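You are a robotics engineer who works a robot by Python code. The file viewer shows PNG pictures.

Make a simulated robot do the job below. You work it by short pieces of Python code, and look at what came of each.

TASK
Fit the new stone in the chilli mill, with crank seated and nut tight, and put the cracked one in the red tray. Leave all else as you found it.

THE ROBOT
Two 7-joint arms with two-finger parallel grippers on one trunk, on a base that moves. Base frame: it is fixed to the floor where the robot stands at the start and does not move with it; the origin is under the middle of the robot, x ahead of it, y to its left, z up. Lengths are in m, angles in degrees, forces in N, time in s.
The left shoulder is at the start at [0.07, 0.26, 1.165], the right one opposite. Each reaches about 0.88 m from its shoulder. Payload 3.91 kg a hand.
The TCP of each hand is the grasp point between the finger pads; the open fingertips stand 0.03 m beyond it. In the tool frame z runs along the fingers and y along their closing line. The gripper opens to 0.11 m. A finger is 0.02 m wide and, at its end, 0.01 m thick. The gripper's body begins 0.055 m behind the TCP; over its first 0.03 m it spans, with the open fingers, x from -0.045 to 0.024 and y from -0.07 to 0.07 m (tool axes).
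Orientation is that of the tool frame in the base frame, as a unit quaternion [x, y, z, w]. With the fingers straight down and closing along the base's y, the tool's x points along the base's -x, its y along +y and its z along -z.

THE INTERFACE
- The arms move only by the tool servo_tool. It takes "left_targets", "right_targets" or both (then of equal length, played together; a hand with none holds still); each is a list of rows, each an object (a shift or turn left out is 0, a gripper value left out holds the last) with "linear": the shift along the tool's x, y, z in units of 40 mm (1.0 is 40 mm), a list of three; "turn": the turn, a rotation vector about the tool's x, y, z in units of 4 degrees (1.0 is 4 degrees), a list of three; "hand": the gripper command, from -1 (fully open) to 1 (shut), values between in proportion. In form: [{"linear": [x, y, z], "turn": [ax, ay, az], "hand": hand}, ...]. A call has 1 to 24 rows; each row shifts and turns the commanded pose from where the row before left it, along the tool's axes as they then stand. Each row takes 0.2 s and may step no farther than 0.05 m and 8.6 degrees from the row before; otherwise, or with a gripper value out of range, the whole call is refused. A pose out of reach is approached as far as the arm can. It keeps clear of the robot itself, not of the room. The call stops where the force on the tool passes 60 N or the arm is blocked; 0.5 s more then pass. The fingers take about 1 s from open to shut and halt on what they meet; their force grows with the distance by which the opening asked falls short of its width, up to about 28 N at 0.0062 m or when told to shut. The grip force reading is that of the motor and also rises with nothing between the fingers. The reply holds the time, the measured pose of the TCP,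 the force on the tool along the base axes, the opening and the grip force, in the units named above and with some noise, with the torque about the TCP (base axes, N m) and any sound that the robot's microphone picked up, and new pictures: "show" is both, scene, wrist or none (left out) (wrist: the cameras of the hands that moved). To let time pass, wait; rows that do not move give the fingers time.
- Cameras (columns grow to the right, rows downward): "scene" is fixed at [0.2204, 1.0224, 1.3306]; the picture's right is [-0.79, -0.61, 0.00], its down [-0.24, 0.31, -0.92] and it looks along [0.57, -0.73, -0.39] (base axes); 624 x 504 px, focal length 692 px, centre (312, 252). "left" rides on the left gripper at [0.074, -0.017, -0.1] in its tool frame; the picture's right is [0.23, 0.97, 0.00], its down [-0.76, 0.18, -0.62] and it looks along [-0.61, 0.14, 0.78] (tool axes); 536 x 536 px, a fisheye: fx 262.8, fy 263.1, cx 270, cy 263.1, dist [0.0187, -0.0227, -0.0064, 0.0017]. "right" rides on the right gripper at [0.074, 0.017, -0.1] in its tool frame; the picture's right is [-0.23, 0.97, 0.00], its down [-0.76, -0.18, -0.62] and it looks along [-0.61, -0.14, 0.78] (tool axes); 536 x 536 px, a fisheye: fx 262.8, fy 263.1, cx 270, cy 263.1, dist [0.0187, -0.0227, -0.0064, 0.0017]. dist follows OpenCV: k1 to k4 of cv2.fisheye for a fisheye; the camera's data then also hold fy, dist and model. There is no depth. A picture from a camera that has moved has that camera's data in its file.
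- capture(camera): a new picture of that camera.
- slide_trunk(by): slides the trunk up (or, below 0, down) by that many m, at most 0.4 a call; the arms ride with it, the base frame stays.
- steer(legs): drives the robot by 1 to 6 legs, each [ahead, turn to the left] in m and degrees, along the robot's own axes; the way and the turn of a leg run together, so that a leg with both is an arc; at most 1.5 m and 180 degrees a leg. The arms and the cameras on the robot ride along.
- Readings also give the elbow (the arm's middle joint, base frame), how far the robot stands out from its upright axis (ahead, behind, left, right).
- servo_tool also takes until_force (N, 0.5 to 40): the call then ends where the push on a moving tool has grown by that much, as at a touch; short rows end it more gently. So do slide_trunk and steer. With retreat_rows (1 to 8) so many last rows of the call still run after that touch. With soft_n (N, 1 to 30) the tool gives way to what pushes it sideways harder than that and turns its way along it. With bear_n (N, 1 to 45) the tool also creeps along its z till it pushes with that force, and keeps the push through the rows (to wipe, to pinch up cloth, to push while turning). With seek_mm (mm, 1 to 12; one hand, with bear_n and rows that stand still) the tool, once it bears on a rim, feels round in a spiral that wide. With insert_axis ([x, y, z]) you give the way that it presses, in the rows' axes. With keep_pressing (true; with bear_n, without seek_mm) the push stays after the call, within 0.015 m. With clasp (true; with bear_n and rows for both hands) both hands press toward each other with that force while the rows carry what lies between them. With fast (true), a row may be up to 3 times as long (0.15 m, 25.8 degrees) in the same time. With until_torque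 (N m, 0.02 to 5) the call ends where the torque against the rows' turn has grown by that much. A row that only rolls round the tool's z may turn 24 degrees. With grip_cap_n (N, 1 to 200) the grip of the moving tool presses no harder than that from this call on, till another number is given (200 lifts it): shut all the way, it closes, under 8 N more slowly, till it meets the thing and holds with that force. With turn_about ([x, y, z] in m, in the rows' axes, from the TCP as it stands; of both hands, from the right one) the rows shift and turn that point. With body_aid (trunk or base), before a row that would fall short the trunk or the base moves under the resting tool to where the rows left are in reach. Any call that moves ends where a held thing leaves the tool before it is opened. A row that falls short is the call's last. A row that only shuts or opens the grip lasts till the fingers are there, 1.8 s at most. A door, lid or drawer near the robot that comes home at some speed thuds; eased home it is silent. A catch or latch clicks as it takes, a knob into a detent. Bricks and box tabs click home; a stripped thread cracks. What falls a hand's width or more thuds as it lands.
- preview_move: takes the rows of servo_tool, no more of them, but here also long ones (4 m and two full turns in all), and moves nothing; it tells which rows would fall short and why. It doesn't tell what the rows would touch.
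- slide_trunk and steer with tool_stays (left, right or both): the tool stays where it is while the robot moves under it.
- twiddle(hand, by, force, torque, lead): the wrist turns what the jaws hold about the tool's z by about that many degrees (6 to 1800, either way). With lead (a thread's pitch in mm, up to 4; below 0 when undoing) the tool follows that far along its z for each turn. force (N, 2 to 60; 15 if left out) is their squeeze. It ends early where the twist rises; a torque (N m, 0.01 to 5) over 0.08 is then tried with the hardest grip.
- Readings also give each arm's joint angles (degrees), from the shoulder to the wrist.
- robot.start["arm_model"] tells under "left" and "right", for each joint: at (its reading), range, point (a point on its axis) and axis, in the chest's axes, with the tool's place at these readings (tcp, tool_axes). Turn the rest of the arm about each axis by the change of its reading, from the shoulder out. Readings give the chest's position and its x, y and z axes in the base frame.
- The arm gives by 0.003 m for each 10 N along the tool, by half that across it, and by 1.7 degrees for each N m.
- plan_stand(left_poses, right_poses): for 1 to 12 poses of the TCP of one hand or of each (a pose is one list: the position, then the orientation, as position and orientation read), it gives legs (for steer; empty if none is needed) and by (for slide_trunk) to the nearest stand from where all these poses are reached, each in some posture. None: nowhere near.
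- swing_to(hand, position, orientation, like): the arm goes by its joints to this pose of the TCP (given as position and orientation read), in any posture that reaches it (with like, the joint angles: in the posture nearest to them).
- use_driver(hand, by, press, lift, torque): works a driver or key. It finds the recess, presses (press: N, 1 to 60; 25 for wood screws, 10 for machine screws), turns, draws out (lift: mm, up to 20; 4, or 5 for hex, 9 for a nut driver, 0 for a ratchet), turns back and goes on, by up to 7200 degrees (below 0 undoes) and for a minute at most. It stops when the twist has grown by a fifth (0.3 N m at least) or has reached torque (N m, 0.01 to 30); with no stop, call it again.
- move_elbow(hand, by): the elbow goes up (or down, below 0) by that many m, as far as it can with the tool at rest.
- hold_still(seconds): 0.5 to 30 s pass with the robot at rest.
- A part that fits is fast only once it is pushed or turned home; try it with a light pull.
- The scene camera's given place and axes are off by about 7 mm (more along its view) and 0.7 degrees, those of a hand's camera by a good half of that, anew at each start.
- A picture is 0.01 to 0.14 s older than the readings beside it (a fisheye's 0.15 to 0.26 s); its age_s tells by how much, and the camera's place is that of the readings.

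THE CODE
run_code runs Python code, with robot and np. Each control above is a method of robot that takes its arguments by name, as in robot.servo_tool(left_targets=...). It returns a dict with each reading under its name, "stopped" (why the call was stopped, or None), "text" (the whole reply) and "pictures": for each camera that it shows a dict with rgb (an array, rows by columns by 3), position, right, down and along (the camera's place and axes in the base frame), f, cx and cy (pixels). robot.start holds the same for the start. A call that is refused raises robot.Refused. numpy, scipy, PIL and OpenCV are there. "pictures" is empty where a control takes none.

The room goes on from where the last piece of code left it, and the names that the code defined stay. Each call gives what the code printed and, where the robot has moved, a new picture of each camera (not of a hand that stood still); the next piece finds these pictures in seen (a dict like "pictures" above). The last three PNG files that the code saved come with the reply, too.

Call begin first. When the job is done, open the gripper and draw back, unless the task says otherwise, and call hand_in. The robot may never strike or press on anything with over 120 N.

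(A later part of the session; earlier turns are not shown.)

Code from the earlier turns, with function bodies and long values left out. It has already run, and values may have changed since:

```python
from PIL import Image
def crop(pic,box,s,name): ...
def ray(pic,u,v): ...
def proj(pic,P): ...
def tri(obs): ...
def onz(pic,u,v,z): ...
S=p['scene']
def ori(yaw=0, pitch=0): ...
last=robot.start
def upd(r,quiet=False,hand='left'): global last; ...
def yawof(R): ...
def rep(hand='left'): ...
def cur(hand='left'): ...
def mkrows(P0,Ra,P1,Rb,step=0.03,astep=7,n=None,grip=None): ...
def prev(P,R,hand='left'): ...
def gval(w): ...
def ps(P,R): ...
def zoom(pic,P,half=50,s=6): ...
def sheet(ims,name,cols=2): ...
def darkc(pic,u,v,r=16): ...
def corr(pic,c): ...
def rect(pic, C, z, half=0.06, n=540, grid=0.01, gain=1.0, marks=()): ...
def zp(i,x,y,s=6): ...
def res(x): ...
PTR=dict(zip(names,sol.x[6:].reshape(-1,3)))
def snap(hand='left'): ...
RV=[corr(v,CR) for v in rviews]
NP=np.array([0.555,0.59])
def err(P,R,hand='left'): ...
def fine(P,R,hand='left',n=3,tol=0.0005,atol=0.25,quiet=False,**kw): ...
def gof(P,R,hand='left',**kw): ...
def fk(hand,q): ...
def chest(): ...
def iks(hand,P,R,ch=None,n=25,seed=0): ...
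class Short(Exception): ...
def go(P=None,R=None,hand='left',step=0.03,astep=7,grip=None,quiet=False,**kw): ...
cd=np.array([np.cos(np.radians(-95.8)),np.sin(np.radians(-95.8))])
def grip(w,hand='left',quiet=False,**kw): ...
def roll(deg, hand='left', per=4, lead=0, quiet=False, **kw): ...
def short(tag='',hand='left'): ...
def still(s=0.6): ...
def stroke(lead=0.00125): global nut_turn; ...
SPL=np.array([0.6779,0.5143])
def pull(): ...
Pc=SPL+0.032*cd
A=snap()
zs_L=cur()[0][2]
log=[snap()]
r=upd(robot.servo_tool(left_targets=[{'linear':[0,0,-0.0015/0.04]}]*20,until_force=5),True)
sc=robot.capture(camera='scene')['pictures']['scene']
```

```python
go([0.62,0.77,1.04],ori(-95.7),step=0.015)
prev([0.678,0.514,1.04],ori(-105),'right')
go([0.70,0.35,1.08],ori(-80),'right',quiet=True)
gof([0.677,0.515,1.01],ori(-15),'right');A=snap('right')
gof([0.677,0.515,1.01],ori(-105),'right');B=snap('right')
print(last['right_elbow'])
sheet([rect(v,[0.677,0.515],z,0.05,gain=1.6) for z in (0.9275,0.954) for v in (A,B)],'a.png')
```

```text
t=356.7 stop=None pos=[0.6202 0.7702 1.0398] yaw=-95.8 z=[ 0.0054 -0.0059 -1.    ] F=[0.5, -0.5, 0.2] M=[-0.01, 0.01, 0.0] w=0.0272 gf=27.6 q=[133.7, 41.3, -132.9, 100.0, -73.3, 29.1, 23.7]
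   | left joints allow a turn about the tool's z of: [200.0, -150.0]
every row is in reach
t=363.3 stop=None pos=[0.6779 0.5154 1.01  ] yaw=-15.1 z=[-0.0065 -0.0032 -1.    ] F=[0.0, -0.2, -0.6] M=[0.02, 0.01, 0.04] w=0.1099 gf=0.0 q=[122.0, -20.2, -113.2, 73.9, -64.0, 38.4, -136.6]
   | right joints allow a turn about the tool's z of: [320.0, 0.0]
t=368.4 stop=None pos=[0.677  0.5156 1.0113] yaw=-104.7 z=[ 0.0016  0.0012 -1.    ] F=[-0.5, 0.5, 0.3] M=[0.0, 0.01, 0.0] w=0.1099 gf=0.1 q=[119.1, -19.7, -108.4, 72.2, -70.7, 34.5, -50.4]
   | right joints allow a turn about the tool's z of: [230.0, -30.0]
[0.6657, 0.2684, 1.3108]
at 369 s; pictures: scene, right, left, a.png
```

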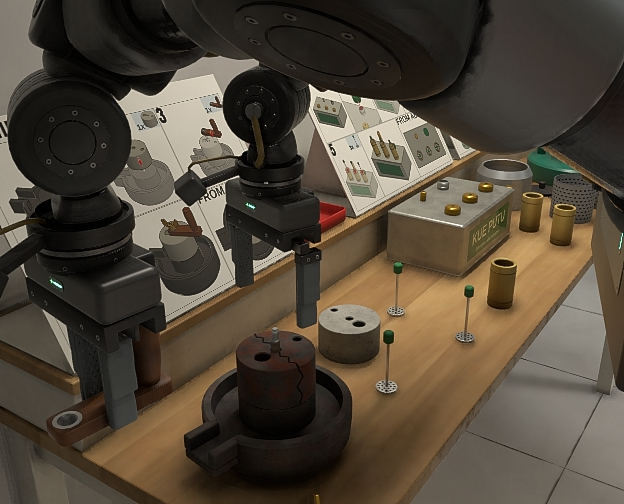

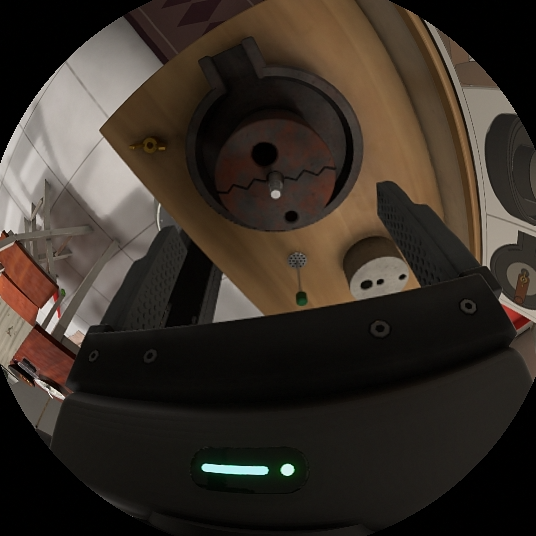

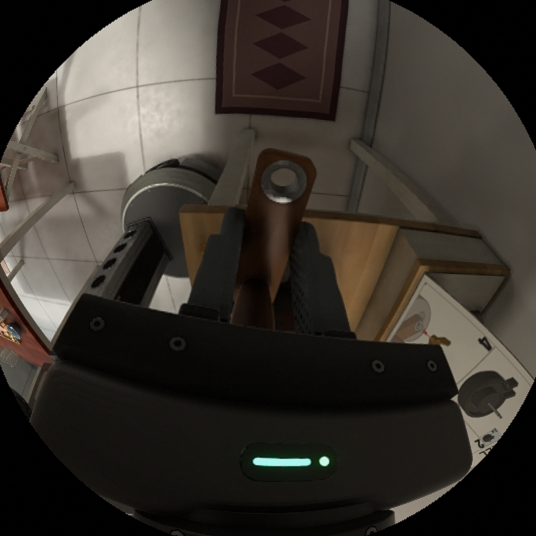

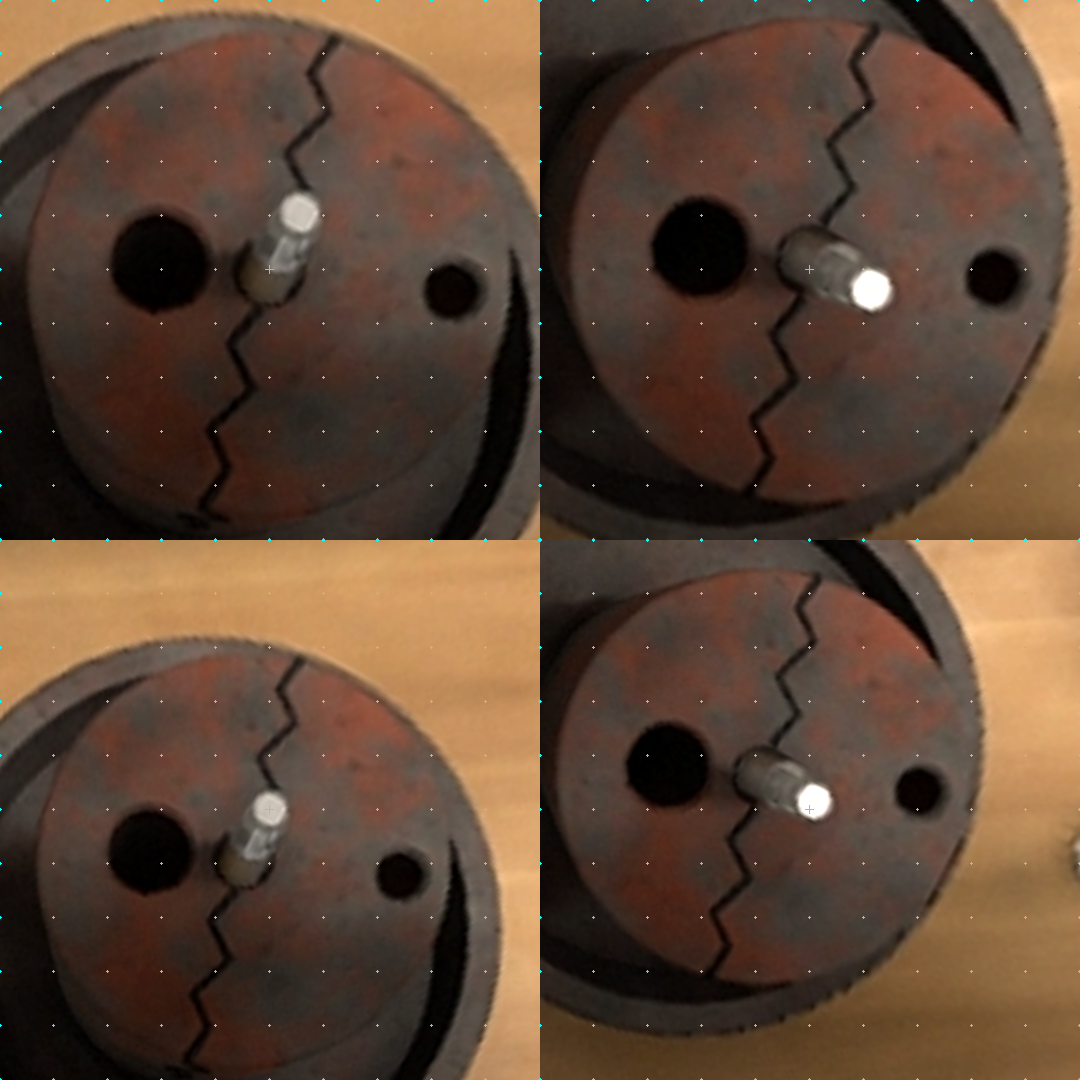

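```python
SPR=np.array([0.678,0.5145])
prev([*SPR,0.91],ori(-105),'right');prev([*SPR,1.05],ori(-105),'right')
c,Rc=chest();print(c)
for zc in (c[2]-0.08,c[2]):
  for nm,P in (('low',[*SPR,0.91]),('high',[*SPR,1.03]),('new',[0.73,0.295,0.84]),('tray',[0.95,0.16,0.945])):
    for m,q,e in iks('right',P,ori(-95),(np.r_[c[:2],zc],Rc),n=8): print(round(zc,2),nm,round(m),q.round(0),e.round(2))
```

```text
every row is in reach
every row is in reach
[0.2765 0.2281 1.1502]
1.07 low 3 [ 119.  -20. -113.   74.  -64.   35.   -1.] [0.66 0.27 1.23]
1.07 high 1 [ 137.  -22. -120.   70.  -56.   56.   -1.] [0.6  0.25 1.31]
1.07 new 27 [ 116.   11. -120.  117.  -57.   12.    0.] [0.78 0.09 1.22]
1.07 tray 15 [ 124.   25. -132.   80.  -69.   34.   -0.] [ 0.77 -0.01  1.25]
1.07 tray 8 [125. -15. 133.  82.  62.  37.  -0.] [0.71 0.2  1.26]
1.15 low 2 [ 108.  -21. -113.   73.  -67.   24.   -0.] [0.69 0.28 1.24]
1.15 high 3 [ 125.  -20. -114.   74.  -62.   42.   -1.] [0.65 0.26 1.34]
1.15 new 25 [ 104.   11. -121.  113.  -59.    2.    0.] [0.8  0.1  1.23]
1.15 tray 18 [ 115.   28. -129.   82.  -66.   25.   -0.] [ 0.79 -0.02  1.28]
1.15 tray 7 [117. -16. 133.  84.  58.  29.  -0.] [0.72 0.21 1.3 ]
at 369 s; pictures: scene
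```

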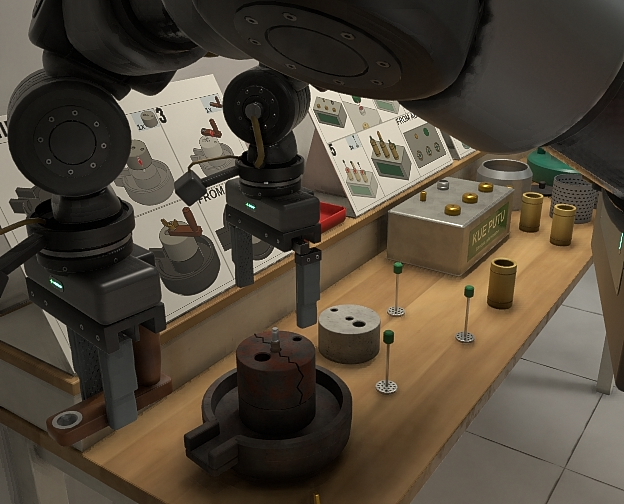

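```python
upd(robot.steer(legs=[[0,7]],tool_stays='both'));rep('right');print(last['robot x, y, heading'])
gof([*SPR,0.99],ori(-105),'right');B=snap('right')
gof([*SPR,0.99],ori(-15),'right');A=snap('right')
sheet([rect(v,SPR,z,0.05,gain=1.6) for z in (0.925,0.9525) for v in (A,B)],'a.png')
```

```text
t=371.0 stop=None pos=[0.6202 0.7713 1.0395] yaw=-95.5 z=[ 0.0027 -0.003  -1.    ] F=[1.0, -0.4, -1.0] M=[0.02, 0.0, -0.02] w=0.0272 gf=28.1 q=[128.9, 30.5, -130.6, 92.2, -70.1, 32.1, 21.5]
t=371.0 stop=None pos=[0.6771 0.5155 1.0108] yaw=-104.7 z=[ 0.0016  0.0012 -1.    ] F=[0.4, -0.2, -0.5] M=[0.03, -0.01, 0.01] w=0.1099 gf=0.1 q=[117.9, -10.1, -106.5, 82.1, -72.2, 30.0, -43.9]
[0.275, 0.2259, 28.3]
t=373.2 stop=None pos=[0.6765 0.5158 0.9904] yaw=-105.1 z=[ 0.  0. -1.] F=[0.4, 0.3, 0.0] M=[0.03, -0.01, -0.04] w=0.1099 gf=0.1 q=[117.3, -10.8, -109.7, 83.3, -68.1, 29.4, -41.3]
   | right joints allow a turn about the tool's z of: [220.0, -140.0]
t=378.5 stop=None pos=[0.6793 0.5166 0.9905] yaw=-15.2 z=[-0.0059  0.0008 -1.    ] F=[-0.9, 0.4, -0.1] M=[0.01, 0.01, -0.02] w=0.1099 gf=0.1 q=[126.1, -13.9, -124.3, 86.7, -47.3, 37.3, -122.2]
   | right joints allow a turn about the tool's z of: [310.0, -50.0]
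at 379 s; pictures: scene, right, a.png
```

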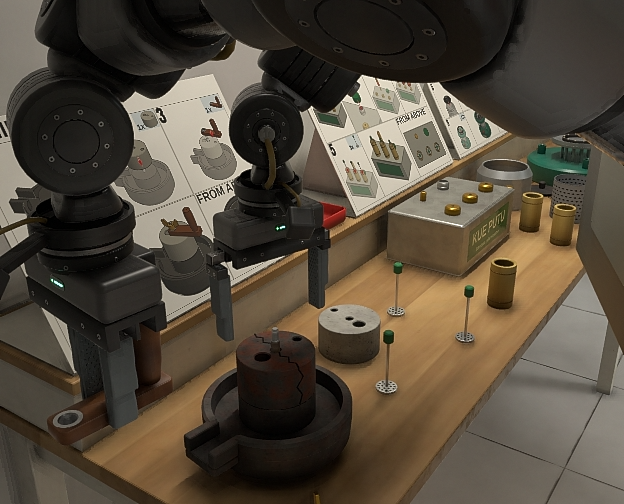

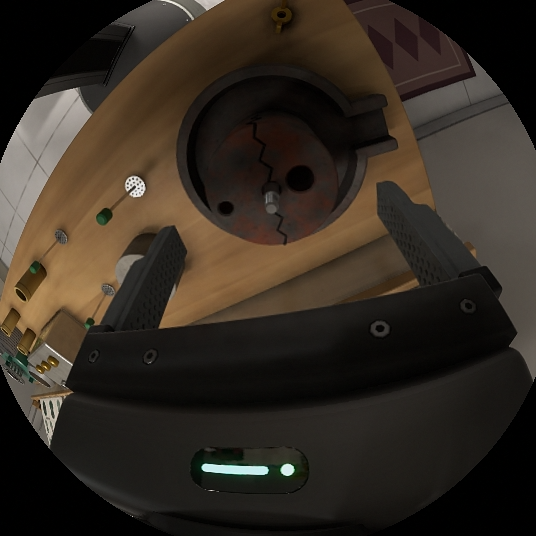

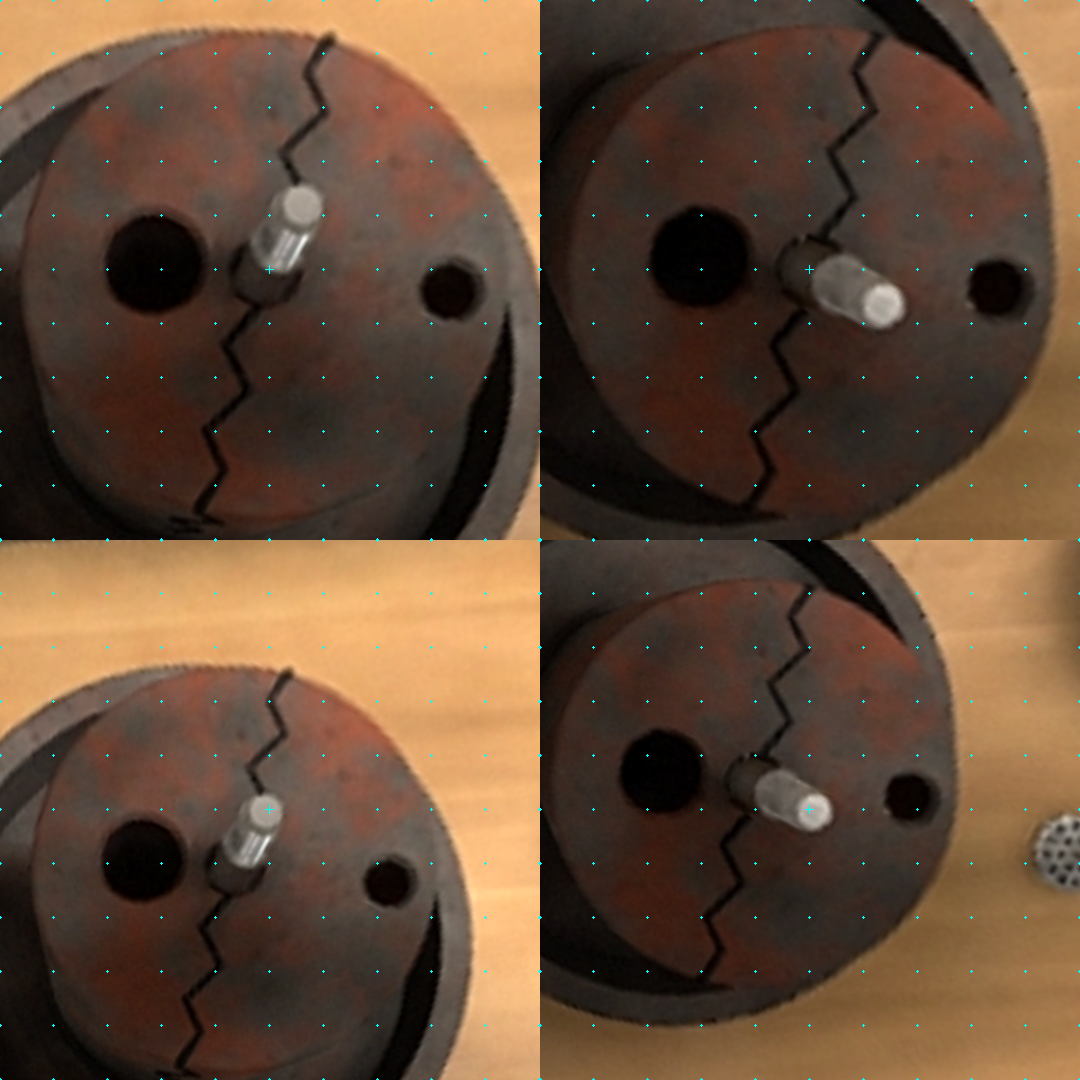

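```python
SPR=np.array([0.6776,0.5146])
gof([*SPR,0.97],ori(-105),'right')
gof([*SPR,0.913],ori(-105),'right',step=0.006,until_force=5)
assert not last['stopped']
still();F0=np.array(last['right_ft_force'])
grip(None,'right');OG=cur('right');OGpic=snap('right');short('grip','right')
log=[OGpic]
for i in range(2):
    r=upd(robot.servo_tool(right_targets=[{'linear':[0,0,-0.001/0.04]}]*6,until_force=20),True);log.append(snap('right'));short(str(r['stopped']),'right')
    if r['stopped']:break
sheet([zoom(v,v['tcp']+[0,0,0.01],100,3)[0] for v in log],'a.png',3)
sheet([zoom(robot.capture(camera='scene')['pictures']['scene'],[*SPR,0.91],80,6)[0]],'b.png',1)
```

```text
t=383.5 stop=None pos=[0.6779 0.515  0.9703] yaw=-105.0 z=[-0.0011 -0.0084 -1.    ] F=[0.0, -0.5, -1.2] M=[0.01, -0.01, 0.02] w=0.1099 gf=0.0 q=[115.0, -11.0, -110.7, 83.3, -67.5, 27.7, -41.7]
   | right joints allow a turn about the tool's z of: [220.0, -140.0]
t=388.1 stop=None pos=[0.6755 0.5136 0.9131] yaw=-105.1 z=[-0.0004 -0.0028 -1.    ] F=[0.3, 0.0, 0.2] M=[-0.01, 0.01, -0.01] w=0.1099 gf=0.1 q=[108.8, -11.5, -113.2, 84.1, -64.9, 21.1, -40.2]
   | right joints allow a turn about the tool's z of: [220.0, -140.0]
t=390.5 stop=None pos=[0.6762 0.5129 0.9136] yaw=-105.1 z=[-0.0004 -0.0028 -1.    ] F=[1.0, 1.4, 0.4] M=[-0.24, -0.2, 0.09] w=0.0895 gf=27.6 q=[108.9, -11.3, -113.1, 84.4, -64.9, 21.0, -40.0]
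   | right joints allow a turn about the tool's z of: [220.0, -140.0]
grip t=391.0 [0.6761 0.5129 0.9136] yaw -105.1 [ 0.0012 -0.0016] F [2.9, 0.7, 1.2] M [0.05, 0.14, -0.01] w 0.0895 q7 -40.0 []
None t=392.9 [0.6767 0.5136 0.9155] yaw -105.1 [-0.0016 -0.0012] F [-0.1, -0.2, -7.7] M [-0.04, -0.03, 0.01] w 0.0895 q7 -40.0 []
None t=395.1 [0.6773 0.5135 0.9227] yaw -105.1 [-0.0016 -0.0012] F [-0.2, 0.2, -7.4] M [-0.01, 0.02, -0.03] w 0.0895 q7 -40.2 []
at 395 s; pictures: scene, right, a.png, b.png
```

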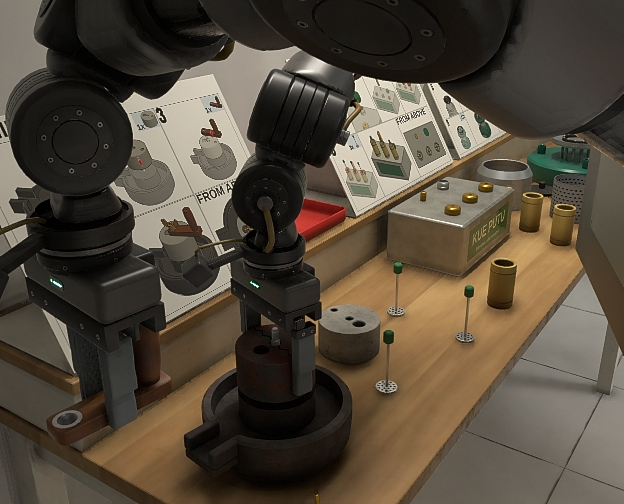

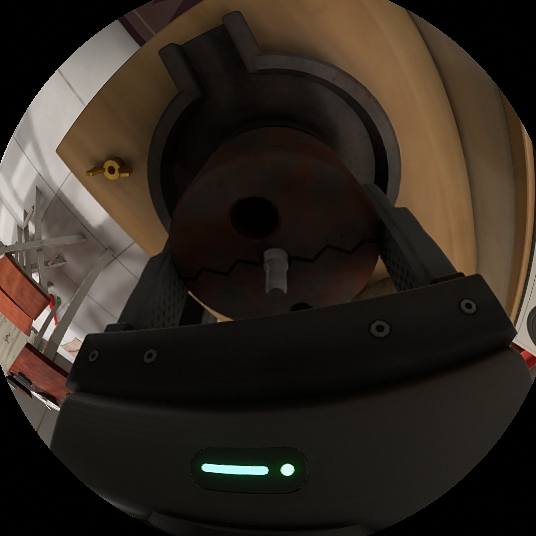

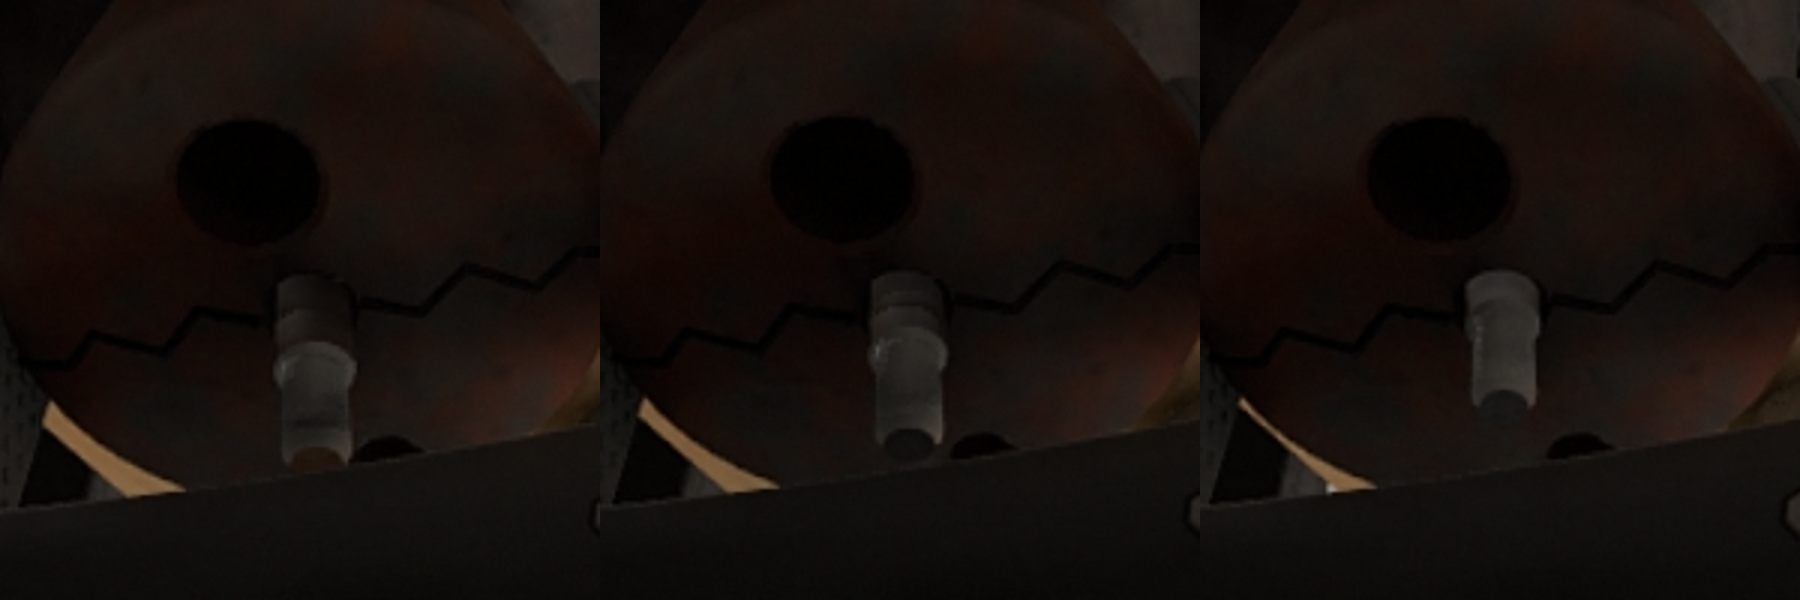

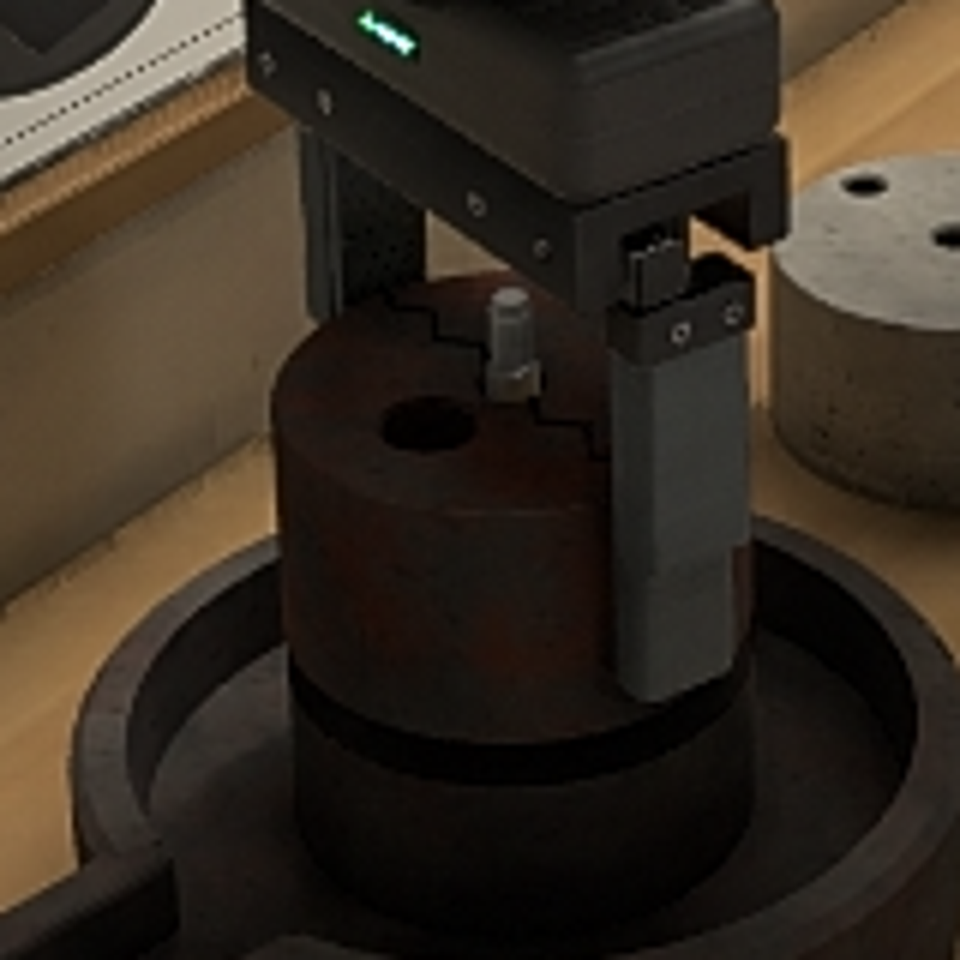

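```python
for i in range(5):
    r=upd(robot.servo_tool(right_targets=[{'linear':[0,0,-0.002/0.04]}]*10,until_force=8),True);short(str(r['stopped']),'right')
    if r['stopped']:break
OH=snap('right')
sheet([zoom(robot.capture(camera='scene')['pictures']['scene'],[*SPR,0.95],110,4)[0]],'b.png',1)
```

```text
None t=397.7 [0.6777 0.5137 0.9435] yaw -105.1 [-0.0016 -0.0012] F [-0.4, -0.1, -8.0] M [0.02, -0.02, 0.02] w 0.0895 q7 -40.5 []
None t=399.9 [0.6765 0.5135 0.9627] yaw -105.1 [-0.0004 -0.0028] F [0.8, -0.6, -7.3] M [0.01, 0.02, 0.03] w 0.0895 q7 -40.7 []
None t=402.5 [0.677  0.5137 0.9849] yaw -105.1 [-0.0016 -0.0012] F [-0.5, 0.1, -8.1] M [0.01, -0.04, 0.02] w 0.0895 q7 -41.1 []
None t=404.9 [0.6758 0.5141 1.0055] yaw -105.1 [-0.0016 -0.0012] F [0.1, -0.3, -7.9] M [0.0, -0.04, -0.03] w 0.0895 q7 -41.8 []
None t=407.3 [0.6769 0.5143 1.025 ] yaw -105.1 [-0.0016 -0.0012] F [0.1, 0.4, -7.9] M [-0.02, -0.02, 0.0] w 0.0895 q7 -42.8 []
at 408 s; pictures: scene, right, b.png
```

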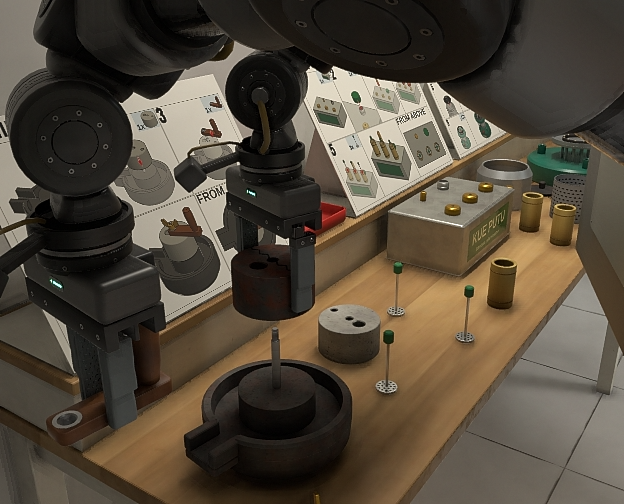

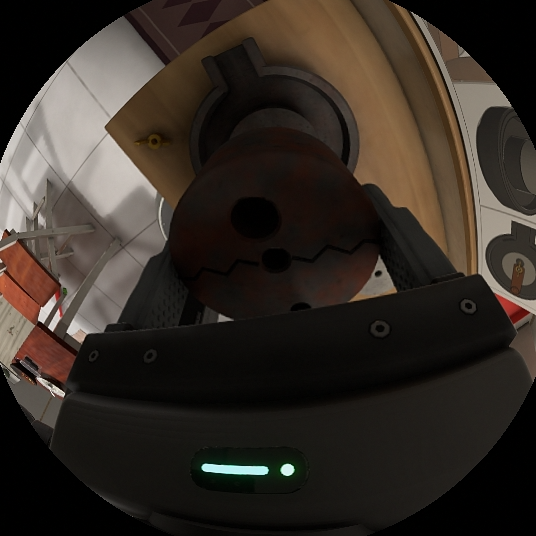

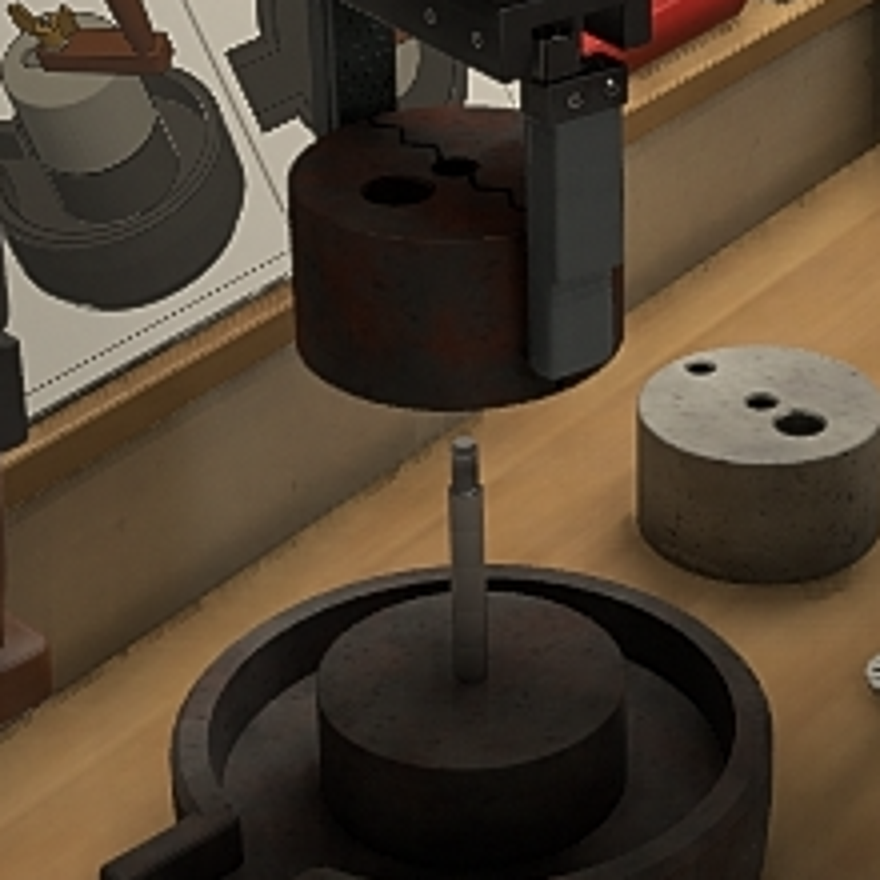

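```python
go([0.70,0.36,1.04],ori(-70),'right',step=0.015,astep=4,quiet=True)
go([0.80,0.155,1.03],ori(-10),'right',step=0.015,astep=4)
T1=snap('right')
prev([0.95,0.163,1.0],ori(0),'right')
print('left card',tri([(RV[5],345,121),(S,294,252)]))
print('right card',tri([(RV[5],183,188),(S,356,217)]))
im=Image.fromarray(T1['rgb']).resize((1072,1072),Image.BICUBIC);im.save('a.png')
```

```text
t=414.4 stop=None pos=[0.8008 0.1558 1.0319] yaw=-9.9 z=[ 0.0056 -0.0045 -1.    ] F=[0.4, 0.5, -7.6] M=[0.01, -0.01, -0.02] w=0.0892 gf=27.8 q=[134.8, 44.4, -122.3, 126.3, -73.2, 25.2, -155.1]
   | right joints allow a turn about the tool's z of: [320.0, -10.0]
right hand would fall short: row 7, 8, 9, 10, 11, 12 (row 7: joint 3, 7 at its end (1 is at the shoulder); short by 0.008 m and 1.0 degrees; another posture of the arm reaches the last pose; with body_aid the robot looks for a place from which the rows are in reach)
left card (array([0.8645, 0.2502, 0.9073]), array([0.0053, 0.0053]))
right card (array([0.8788, 0.0582, 0.9055]), array([0.0054, 0.0054]))
at 415 s; pictures: scene, right, a.png
```

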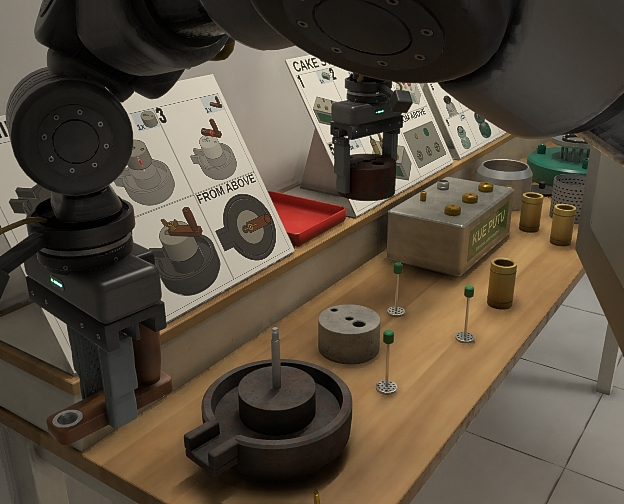

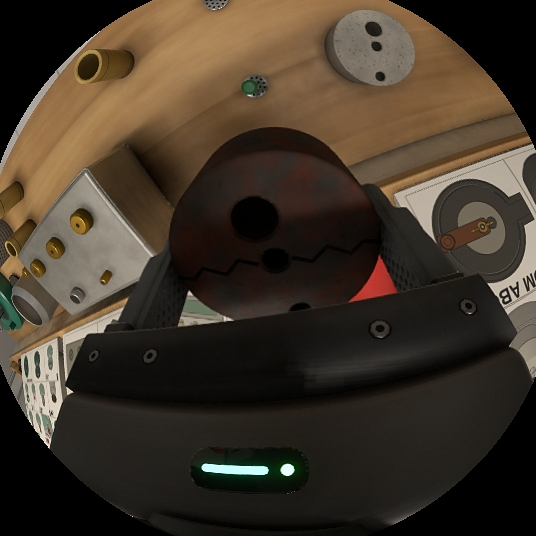

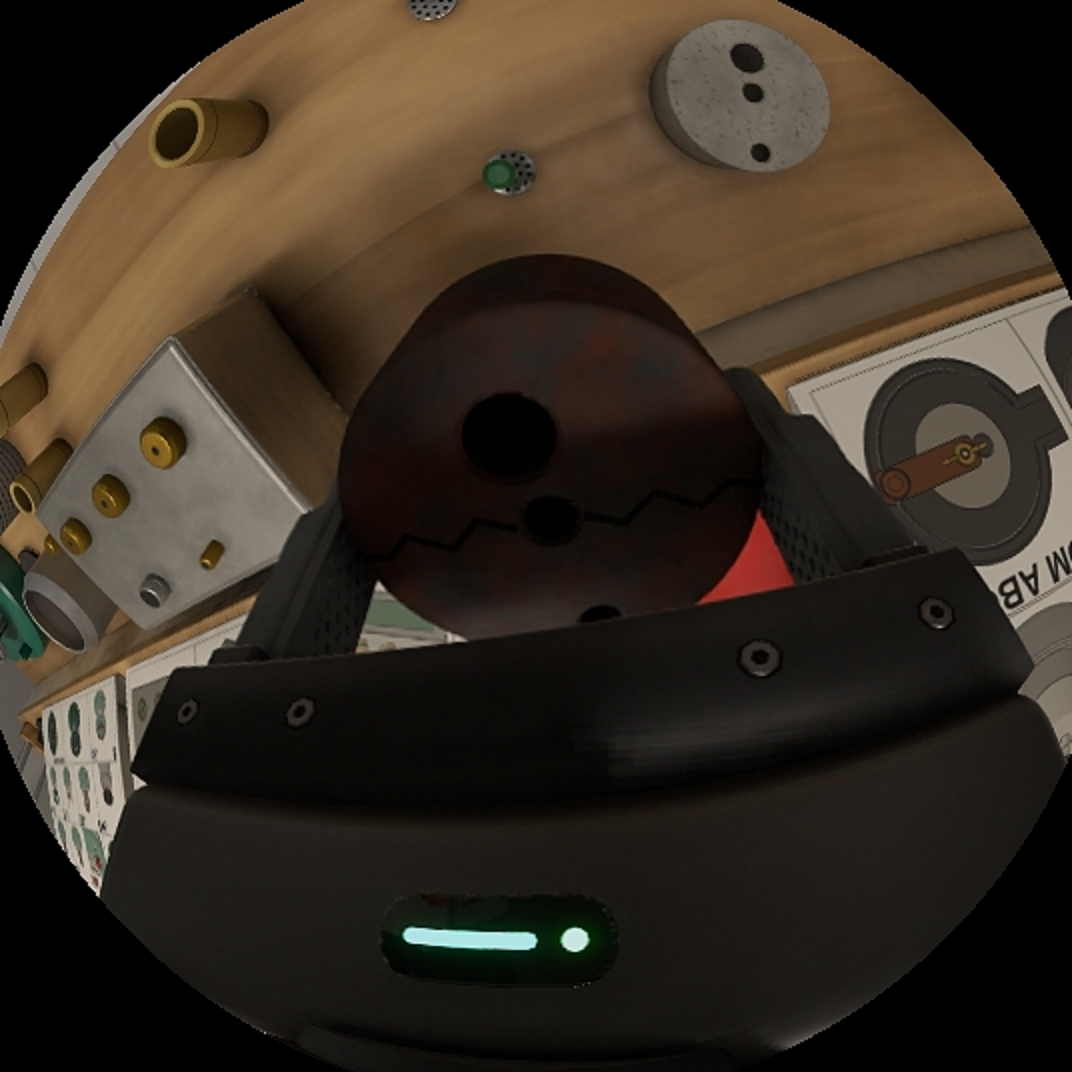

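```python
TP=np.array([0.952,0.165])
prev([*TP,1.0],ori(-20),'right');prev([*TP,0.94],ori(-20),'right')
go([0.82,0.155,1.0],ori(-20),'right',step=0.01,astep=4)
r=go([*TP,1.0],ori(-20),'right',step=0.006,until_force=4)
T2=snap('right')
sheet([zoom(robot.capture(camera='scene')['pictures']['scene'],[*TP,0.99],100,5)[0]],'b.png',1)
```

```text
every row is in reach
every row is in reach
t=416.2 stop=None pos=[0.8197 0.1559 1.0002] yaw=-19.7 z=[-0.0036  0.0027 -1.    ] F=[-0.4, 0.0, -7.8] M=[0.01, -0.05, 0.02] w=0.0892 gf=27.8 q=[130.2, 45.0, -124.3, 123.1, -71.5, 20.7, -148.9]
   | right joints allow a turn about the tool's z of: [320.0, -20.0]
t=422.1 stop=None pos=[0.9532 0.1627 1.0008] yaw=-20.1 z=[ 0.0102  0.0002 -0.9999] F=[-0.4, 0.6, -7.9] M=[0.0, 0.01, 0.0] w=0.0892 gf=27.4 q=[128.0, 35.2, -138.7, 90.9, -64.9, 29.3, -172.3]
   | right joints allow a turn about the tool's z of: [350.0, 0.0]
at 423 s; pictures: scene, right, b.png
```

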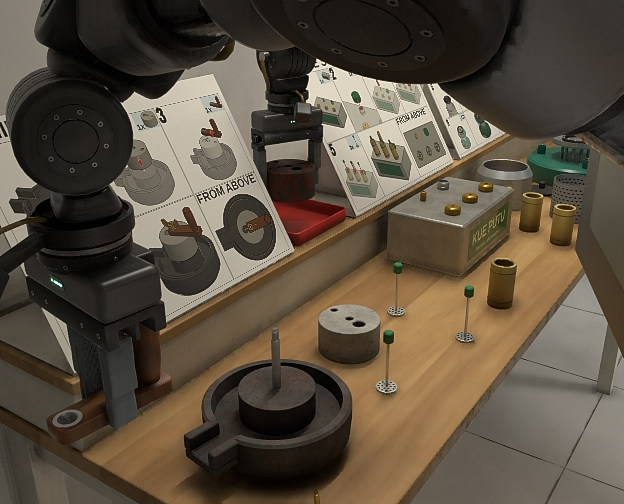

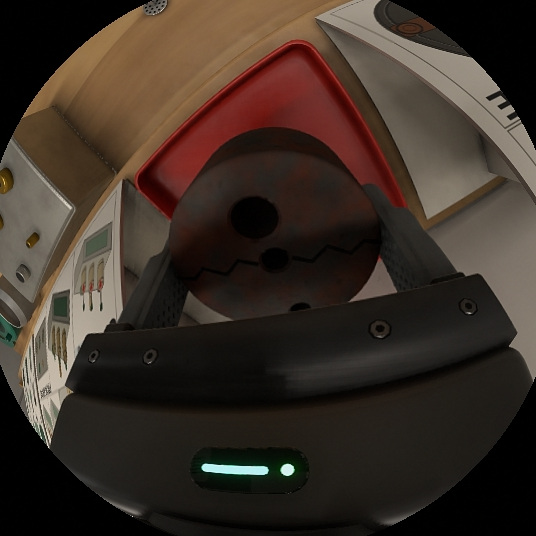

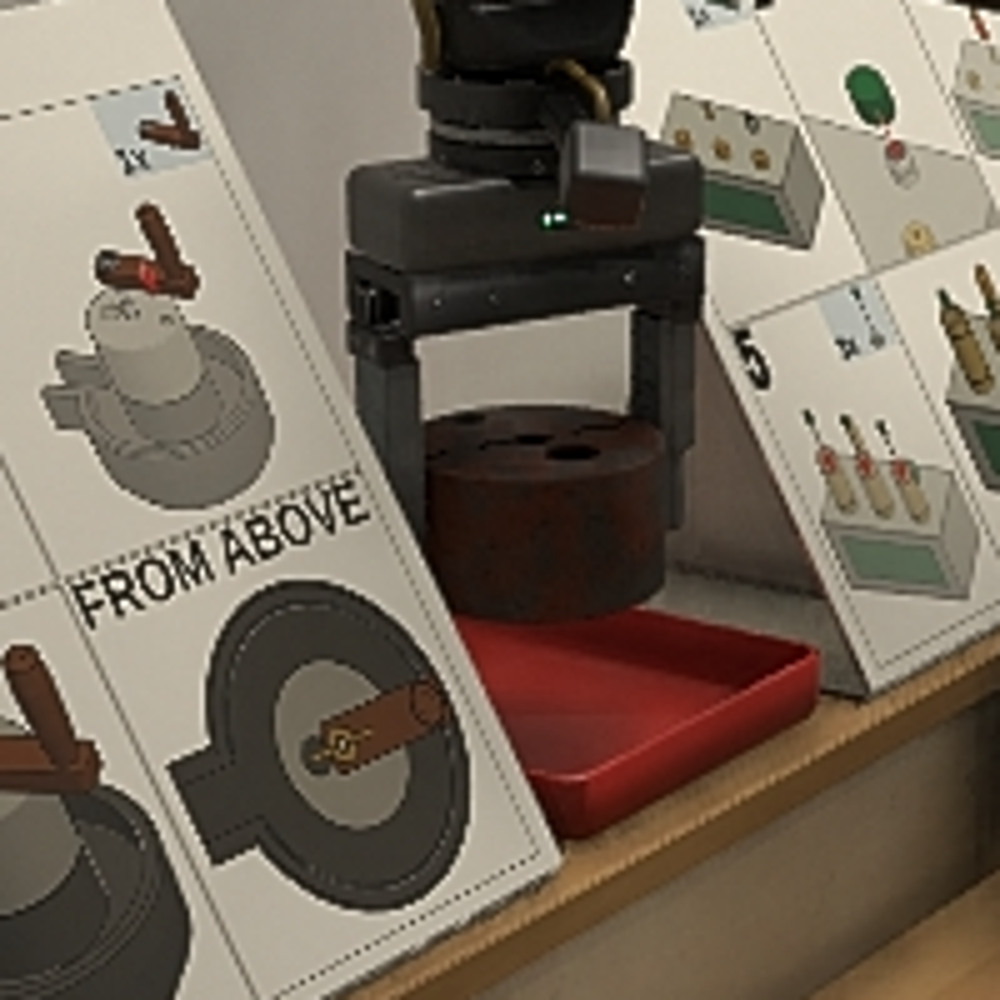

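```python
print([onz(T2,*uv,0.925) for uv in [(137,180),(303,41)]])
r=go([*TP,0.965],ori(-23),'right',step=0.005,until_force=4)
if not r['stopped']:
    r=go([*TP,0.93],ori(-23),'right',step=0.0015,until_force=6)
still();short('','right')
```

```text
[array([0.889 , 0.0822, 0.925 ]), array([0.8793, 0.2317, 0.925 ])]
t=425.4 stop=None pos=[0.949  0.1664 0.9658] yaw=-22.7 z=[-0.0043 -0.0012 -1.    ] F=[-0.5, -0.8, -7.6] M=[0.04, -0.01, -0.02] w=0.0892 gf=27.8 q=[123.0, 36.4, -136.0, 91.3, -64.6, 25.6, -169.1]
   | right joints allow a turn about the tool's z of: [340.0, 0.0]
t=429.4 stop=stopped in row 18 (right hand): the force on the tool changed by as much as was asked; the commanded pose now lies on the row's line, as far along as the tool got pos=[0.9525 0.1648 0.9449] yaw=-23.2 z=[ 0.0039 -0.0008 -1.    ] F=[0.7, -0.8, -5.3] M=[0.09, 0.0, -0.04] w=0.0892 gf=28.2 q=[119.3, 37.6, -133.1, 90.8, -65.4, 22.3, -169.1]
   | right joints allow a turn about the tool's z of: [340.0, 0.0]
   | stopped in row 18 (right hand): the force on the tool changed by as much as was asked; the commanded pose now lies on the row's line, as far along as the tool got
 t=430.0 [0.9512 0.1666 0.9454] yaw -23.2 [-0.0027  0.0067] F [0.5, 0.2, -6.8] M [-0.08, -0.02, 0.01] w 0.0892 q7 -169.2 []
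at 430 s; pictures: scene, right
```

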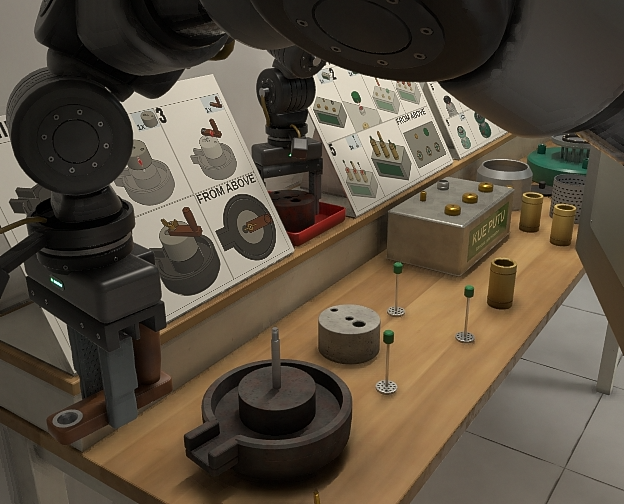

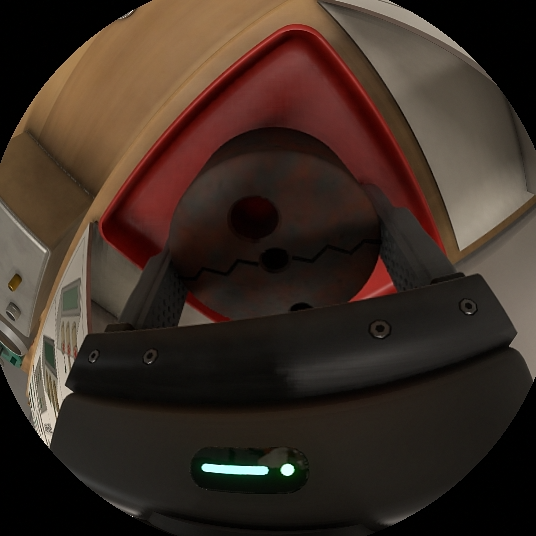

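```python
for i in range(4):
    upd(robot.servo_tool(right_targets=[{'linear':[0,0,0.001/0.04]},{},{},{}]),True);short('','right')
    if last['right_ft_force'][2]>-2.5:break
grip(0.103,'right')
P,R=cur('right')
r=go([P[0],P[1],1.01],ori(-23),'right',step=0.005,until_force=4)
T3=snap('right')
if not r['stopped']: go([0.82,0.16,1.02],ori(-23),'right',step=0.008,until_force=4)
Image.fromarray(T3['rgb']).save('a.png')
```

```text
t=430.8 [0.9512 0.167  0.9451] yaw -23.3 [0. 0.] F [-0.3, -0.9, -2.4] M [-0.22, -0.2, -0.07] w 0.0892 q7 -169.0 []
t=433.0 stop=None pos=[0.9509 0.1658 0.9451] yaw=-23.3 z=[-0.0004 -0.002  -1.    ] F=[0.4, -0.2, 0.4] M=[0.01, 0.0, -0.01] w=0.103 gf=0.1 q=[119.1, 37.6, -133.1, 90.5, -65.4, 22.4, -169.2]
   | right joints allow a turn about the tool's z of: [340.0, 0.0]
t=436.2 stop=None pos=[0.9507 0.1654 1.0086] yaw=-23.1 z=[-0.0016  0.0024 -1.    ] F=[-0.3, 0.7, 0.1] M=[0.0, 0.02, 0.01] w=0.103 gf=0.1 q=[125.7, 36.6, -132.5, 89.0, -71.0, 28.5, -172.1]
   | right joints allow a turn about the tool's z of: [340.0, 0.0]
t=442.5 stop=None pos=[0.8225 0.1575 1.0209] yaw=-23.1 z=[-0.0016  0.0024 -1.    ] F=[0.5, 0.2, 0.4] M=[0.03, 0.0, -0.04] w=0.103 gf=0.0 q=[133.1, 43.9, -124.9, 121.5, -71.8, 24.0, -146.6]
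   | right joints allow a turn about the tool's z of: [320.0, -20.0]
at 442 s; pictures: scene, right, a.png
```

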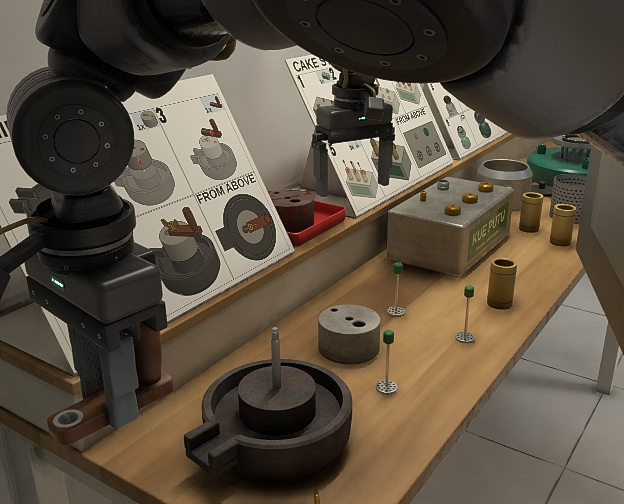

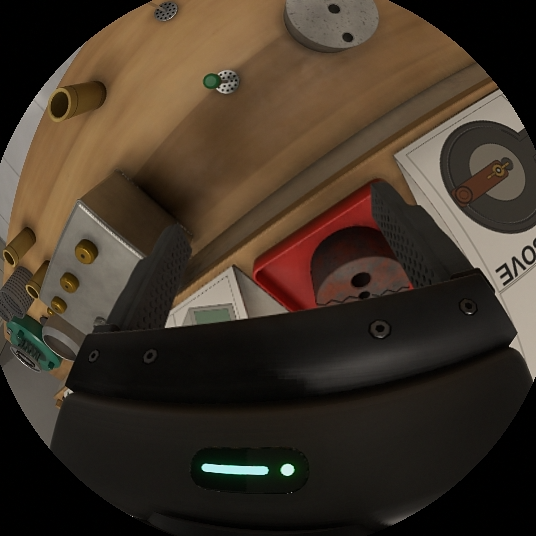

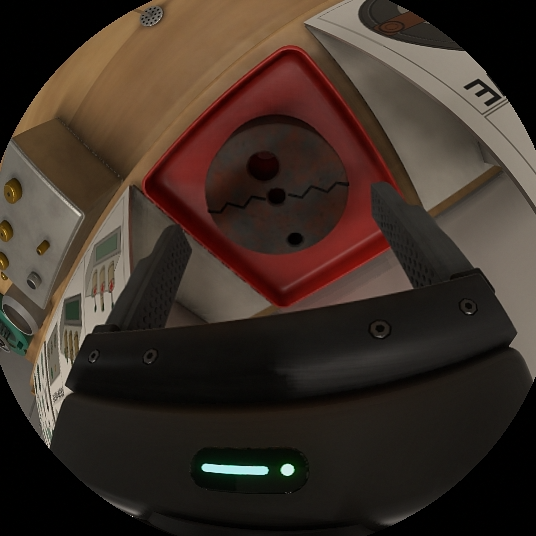

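```python
NSR=np.array([0.7295,0.295])
go([*NSR,1.0],ori(-23.1),'right',grip=-1,quiet=True)
gof([*NSR,0.915],ori(-23.1),'right');A=snap('right')
sheet([rect(A,NSR,0.8525,0.055,n=700,marks=[(*NSR,0.045)])],'a.png',1)
def hole(pic,P,r=16):
    u,v=proj(pic,P)[0];c,rr=darkc(pic,u,v,r);return onz(pic,*c,P[2]),c
for k in ('big','c','sm'): print(k,hole(A,np.r_[PTR[k][:2],0.8525],18))
```

```text
t=446.7 stop=None pos=[0.7307 0.2963 0.9138] yaw=-23.7 z=[ 0.0051  0.0051 -1.    ] F=[0.5, 0.4, -0.3] M=[0.0, -0.01, 0.0] w=0.1098 gf=0.1 q=[114.3, 20.4, -118.7, 124.4, -61.3, 7.7, -117.9]
   | right joints allow a turn about the tool's z of: [290.0, -50.0]
big (array([0.7086, 0.3005, 0.8525]), (np.float64(259.42582768336706), np.float64(164.43031830589064)))
c (array([0.7292, 0.2957, 0.8525]), (np.float64(272.89591810783315), np.float64(192.18451169888098)))
sm (array([0.7628, 0.2878, 0.8525]), (np.float64(291.70568225373705), np.float64(232.40412993484094)))
at 447 s; pictures: scene, right, a.png
```

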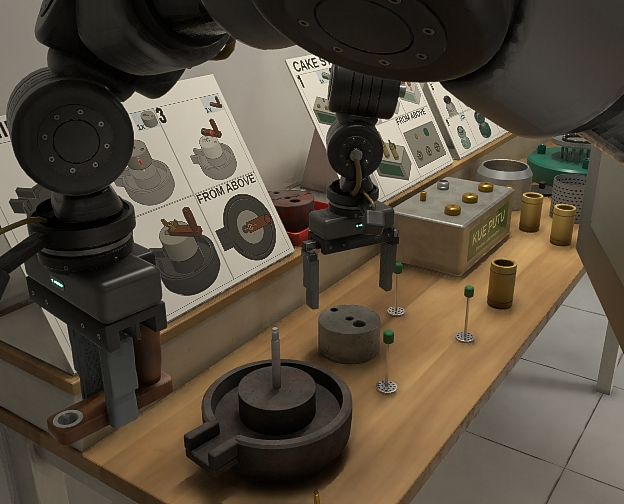

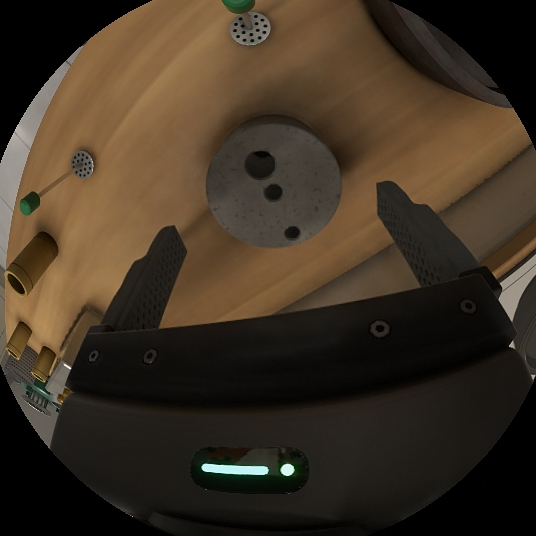

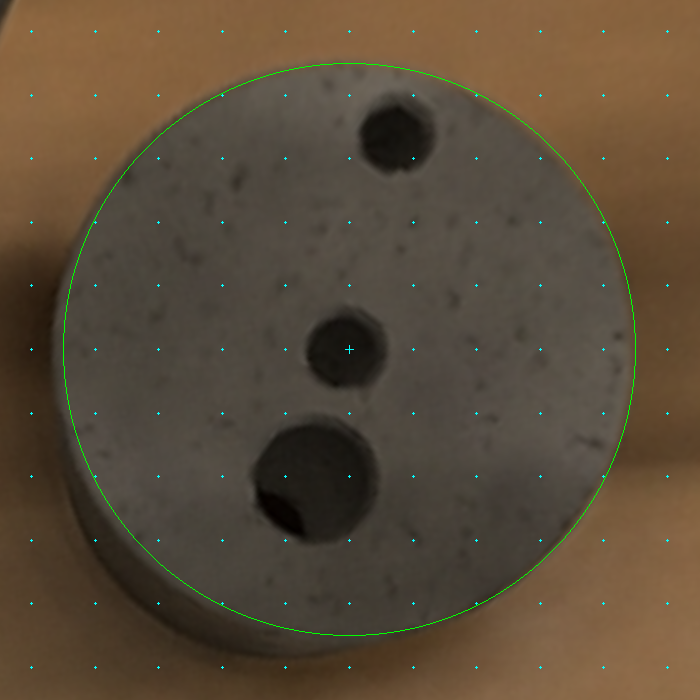

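```python
NSR=np.array([0.7294,0.2953])
gof([*NSR,0.841],ori(-23.1),'right',step=0.006,until_force=4)
assert not last['stopped']
grip(None,'right');NG=cur('right');a=snap('right')
r=upd(robot.servo_tool(right_targets=[{'linear':[0,0,-0.002/0.04]}]*8),True);NHs=snap('right');short('','right')
def gz(pic,g=2.2,box=(170,150,380,330),s=4):
    im=Image.fromarray(np.clip(pic['rgb']*g,0,255).astype(np.uint8)).crop(box);return im.resize((im.width*s,im.height*s),Image.BICUBIC)
sheet([gz(T2,3),gz(NHs,1.6)],'a.png',1)
```

```text
t=452.1 stop=None pos=[0.7292 0.2942 0.8414] yaw=-23.1 z=[ 0.      0.0102 -0.9999] F=[-0.3, 0.1, 0.1] M=[0.03, 0.03, 0.01] w=0.1098 gf=0.0 q=[104.9, 19.2, -122.9, 121.0, -58.6, -1.9, -121.3]
   | right joints allow a turn about the tool's z of: [290.0, -50.0]
t=453.7 stop=None pos=[0.7293 0.2946 0.8414] yaw=-23.1 z=[-0.0004  0.0082 -1.    ] F=[3.0, 1.4, 1.4] M=[-0.1, 0.11, -0.04] w=0.0896 gf=28.2 q=[104.8, 19.1, -122.8, 120.9, -58.6, -1.8, -121.3]
   | right joints allow a turn about the tool's z of: [290.0, -50.0]
 t=456.8 [0.7307 0.2932 0.8575] yaw -23.1 [-0.0023  0.0086] F [0.3, 0.2, -8.1] M [-0.01, 0.01, 0.02] w 0.0891 q7 -120.5 []
at 457 s; pictures: scene, right, a.png
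```

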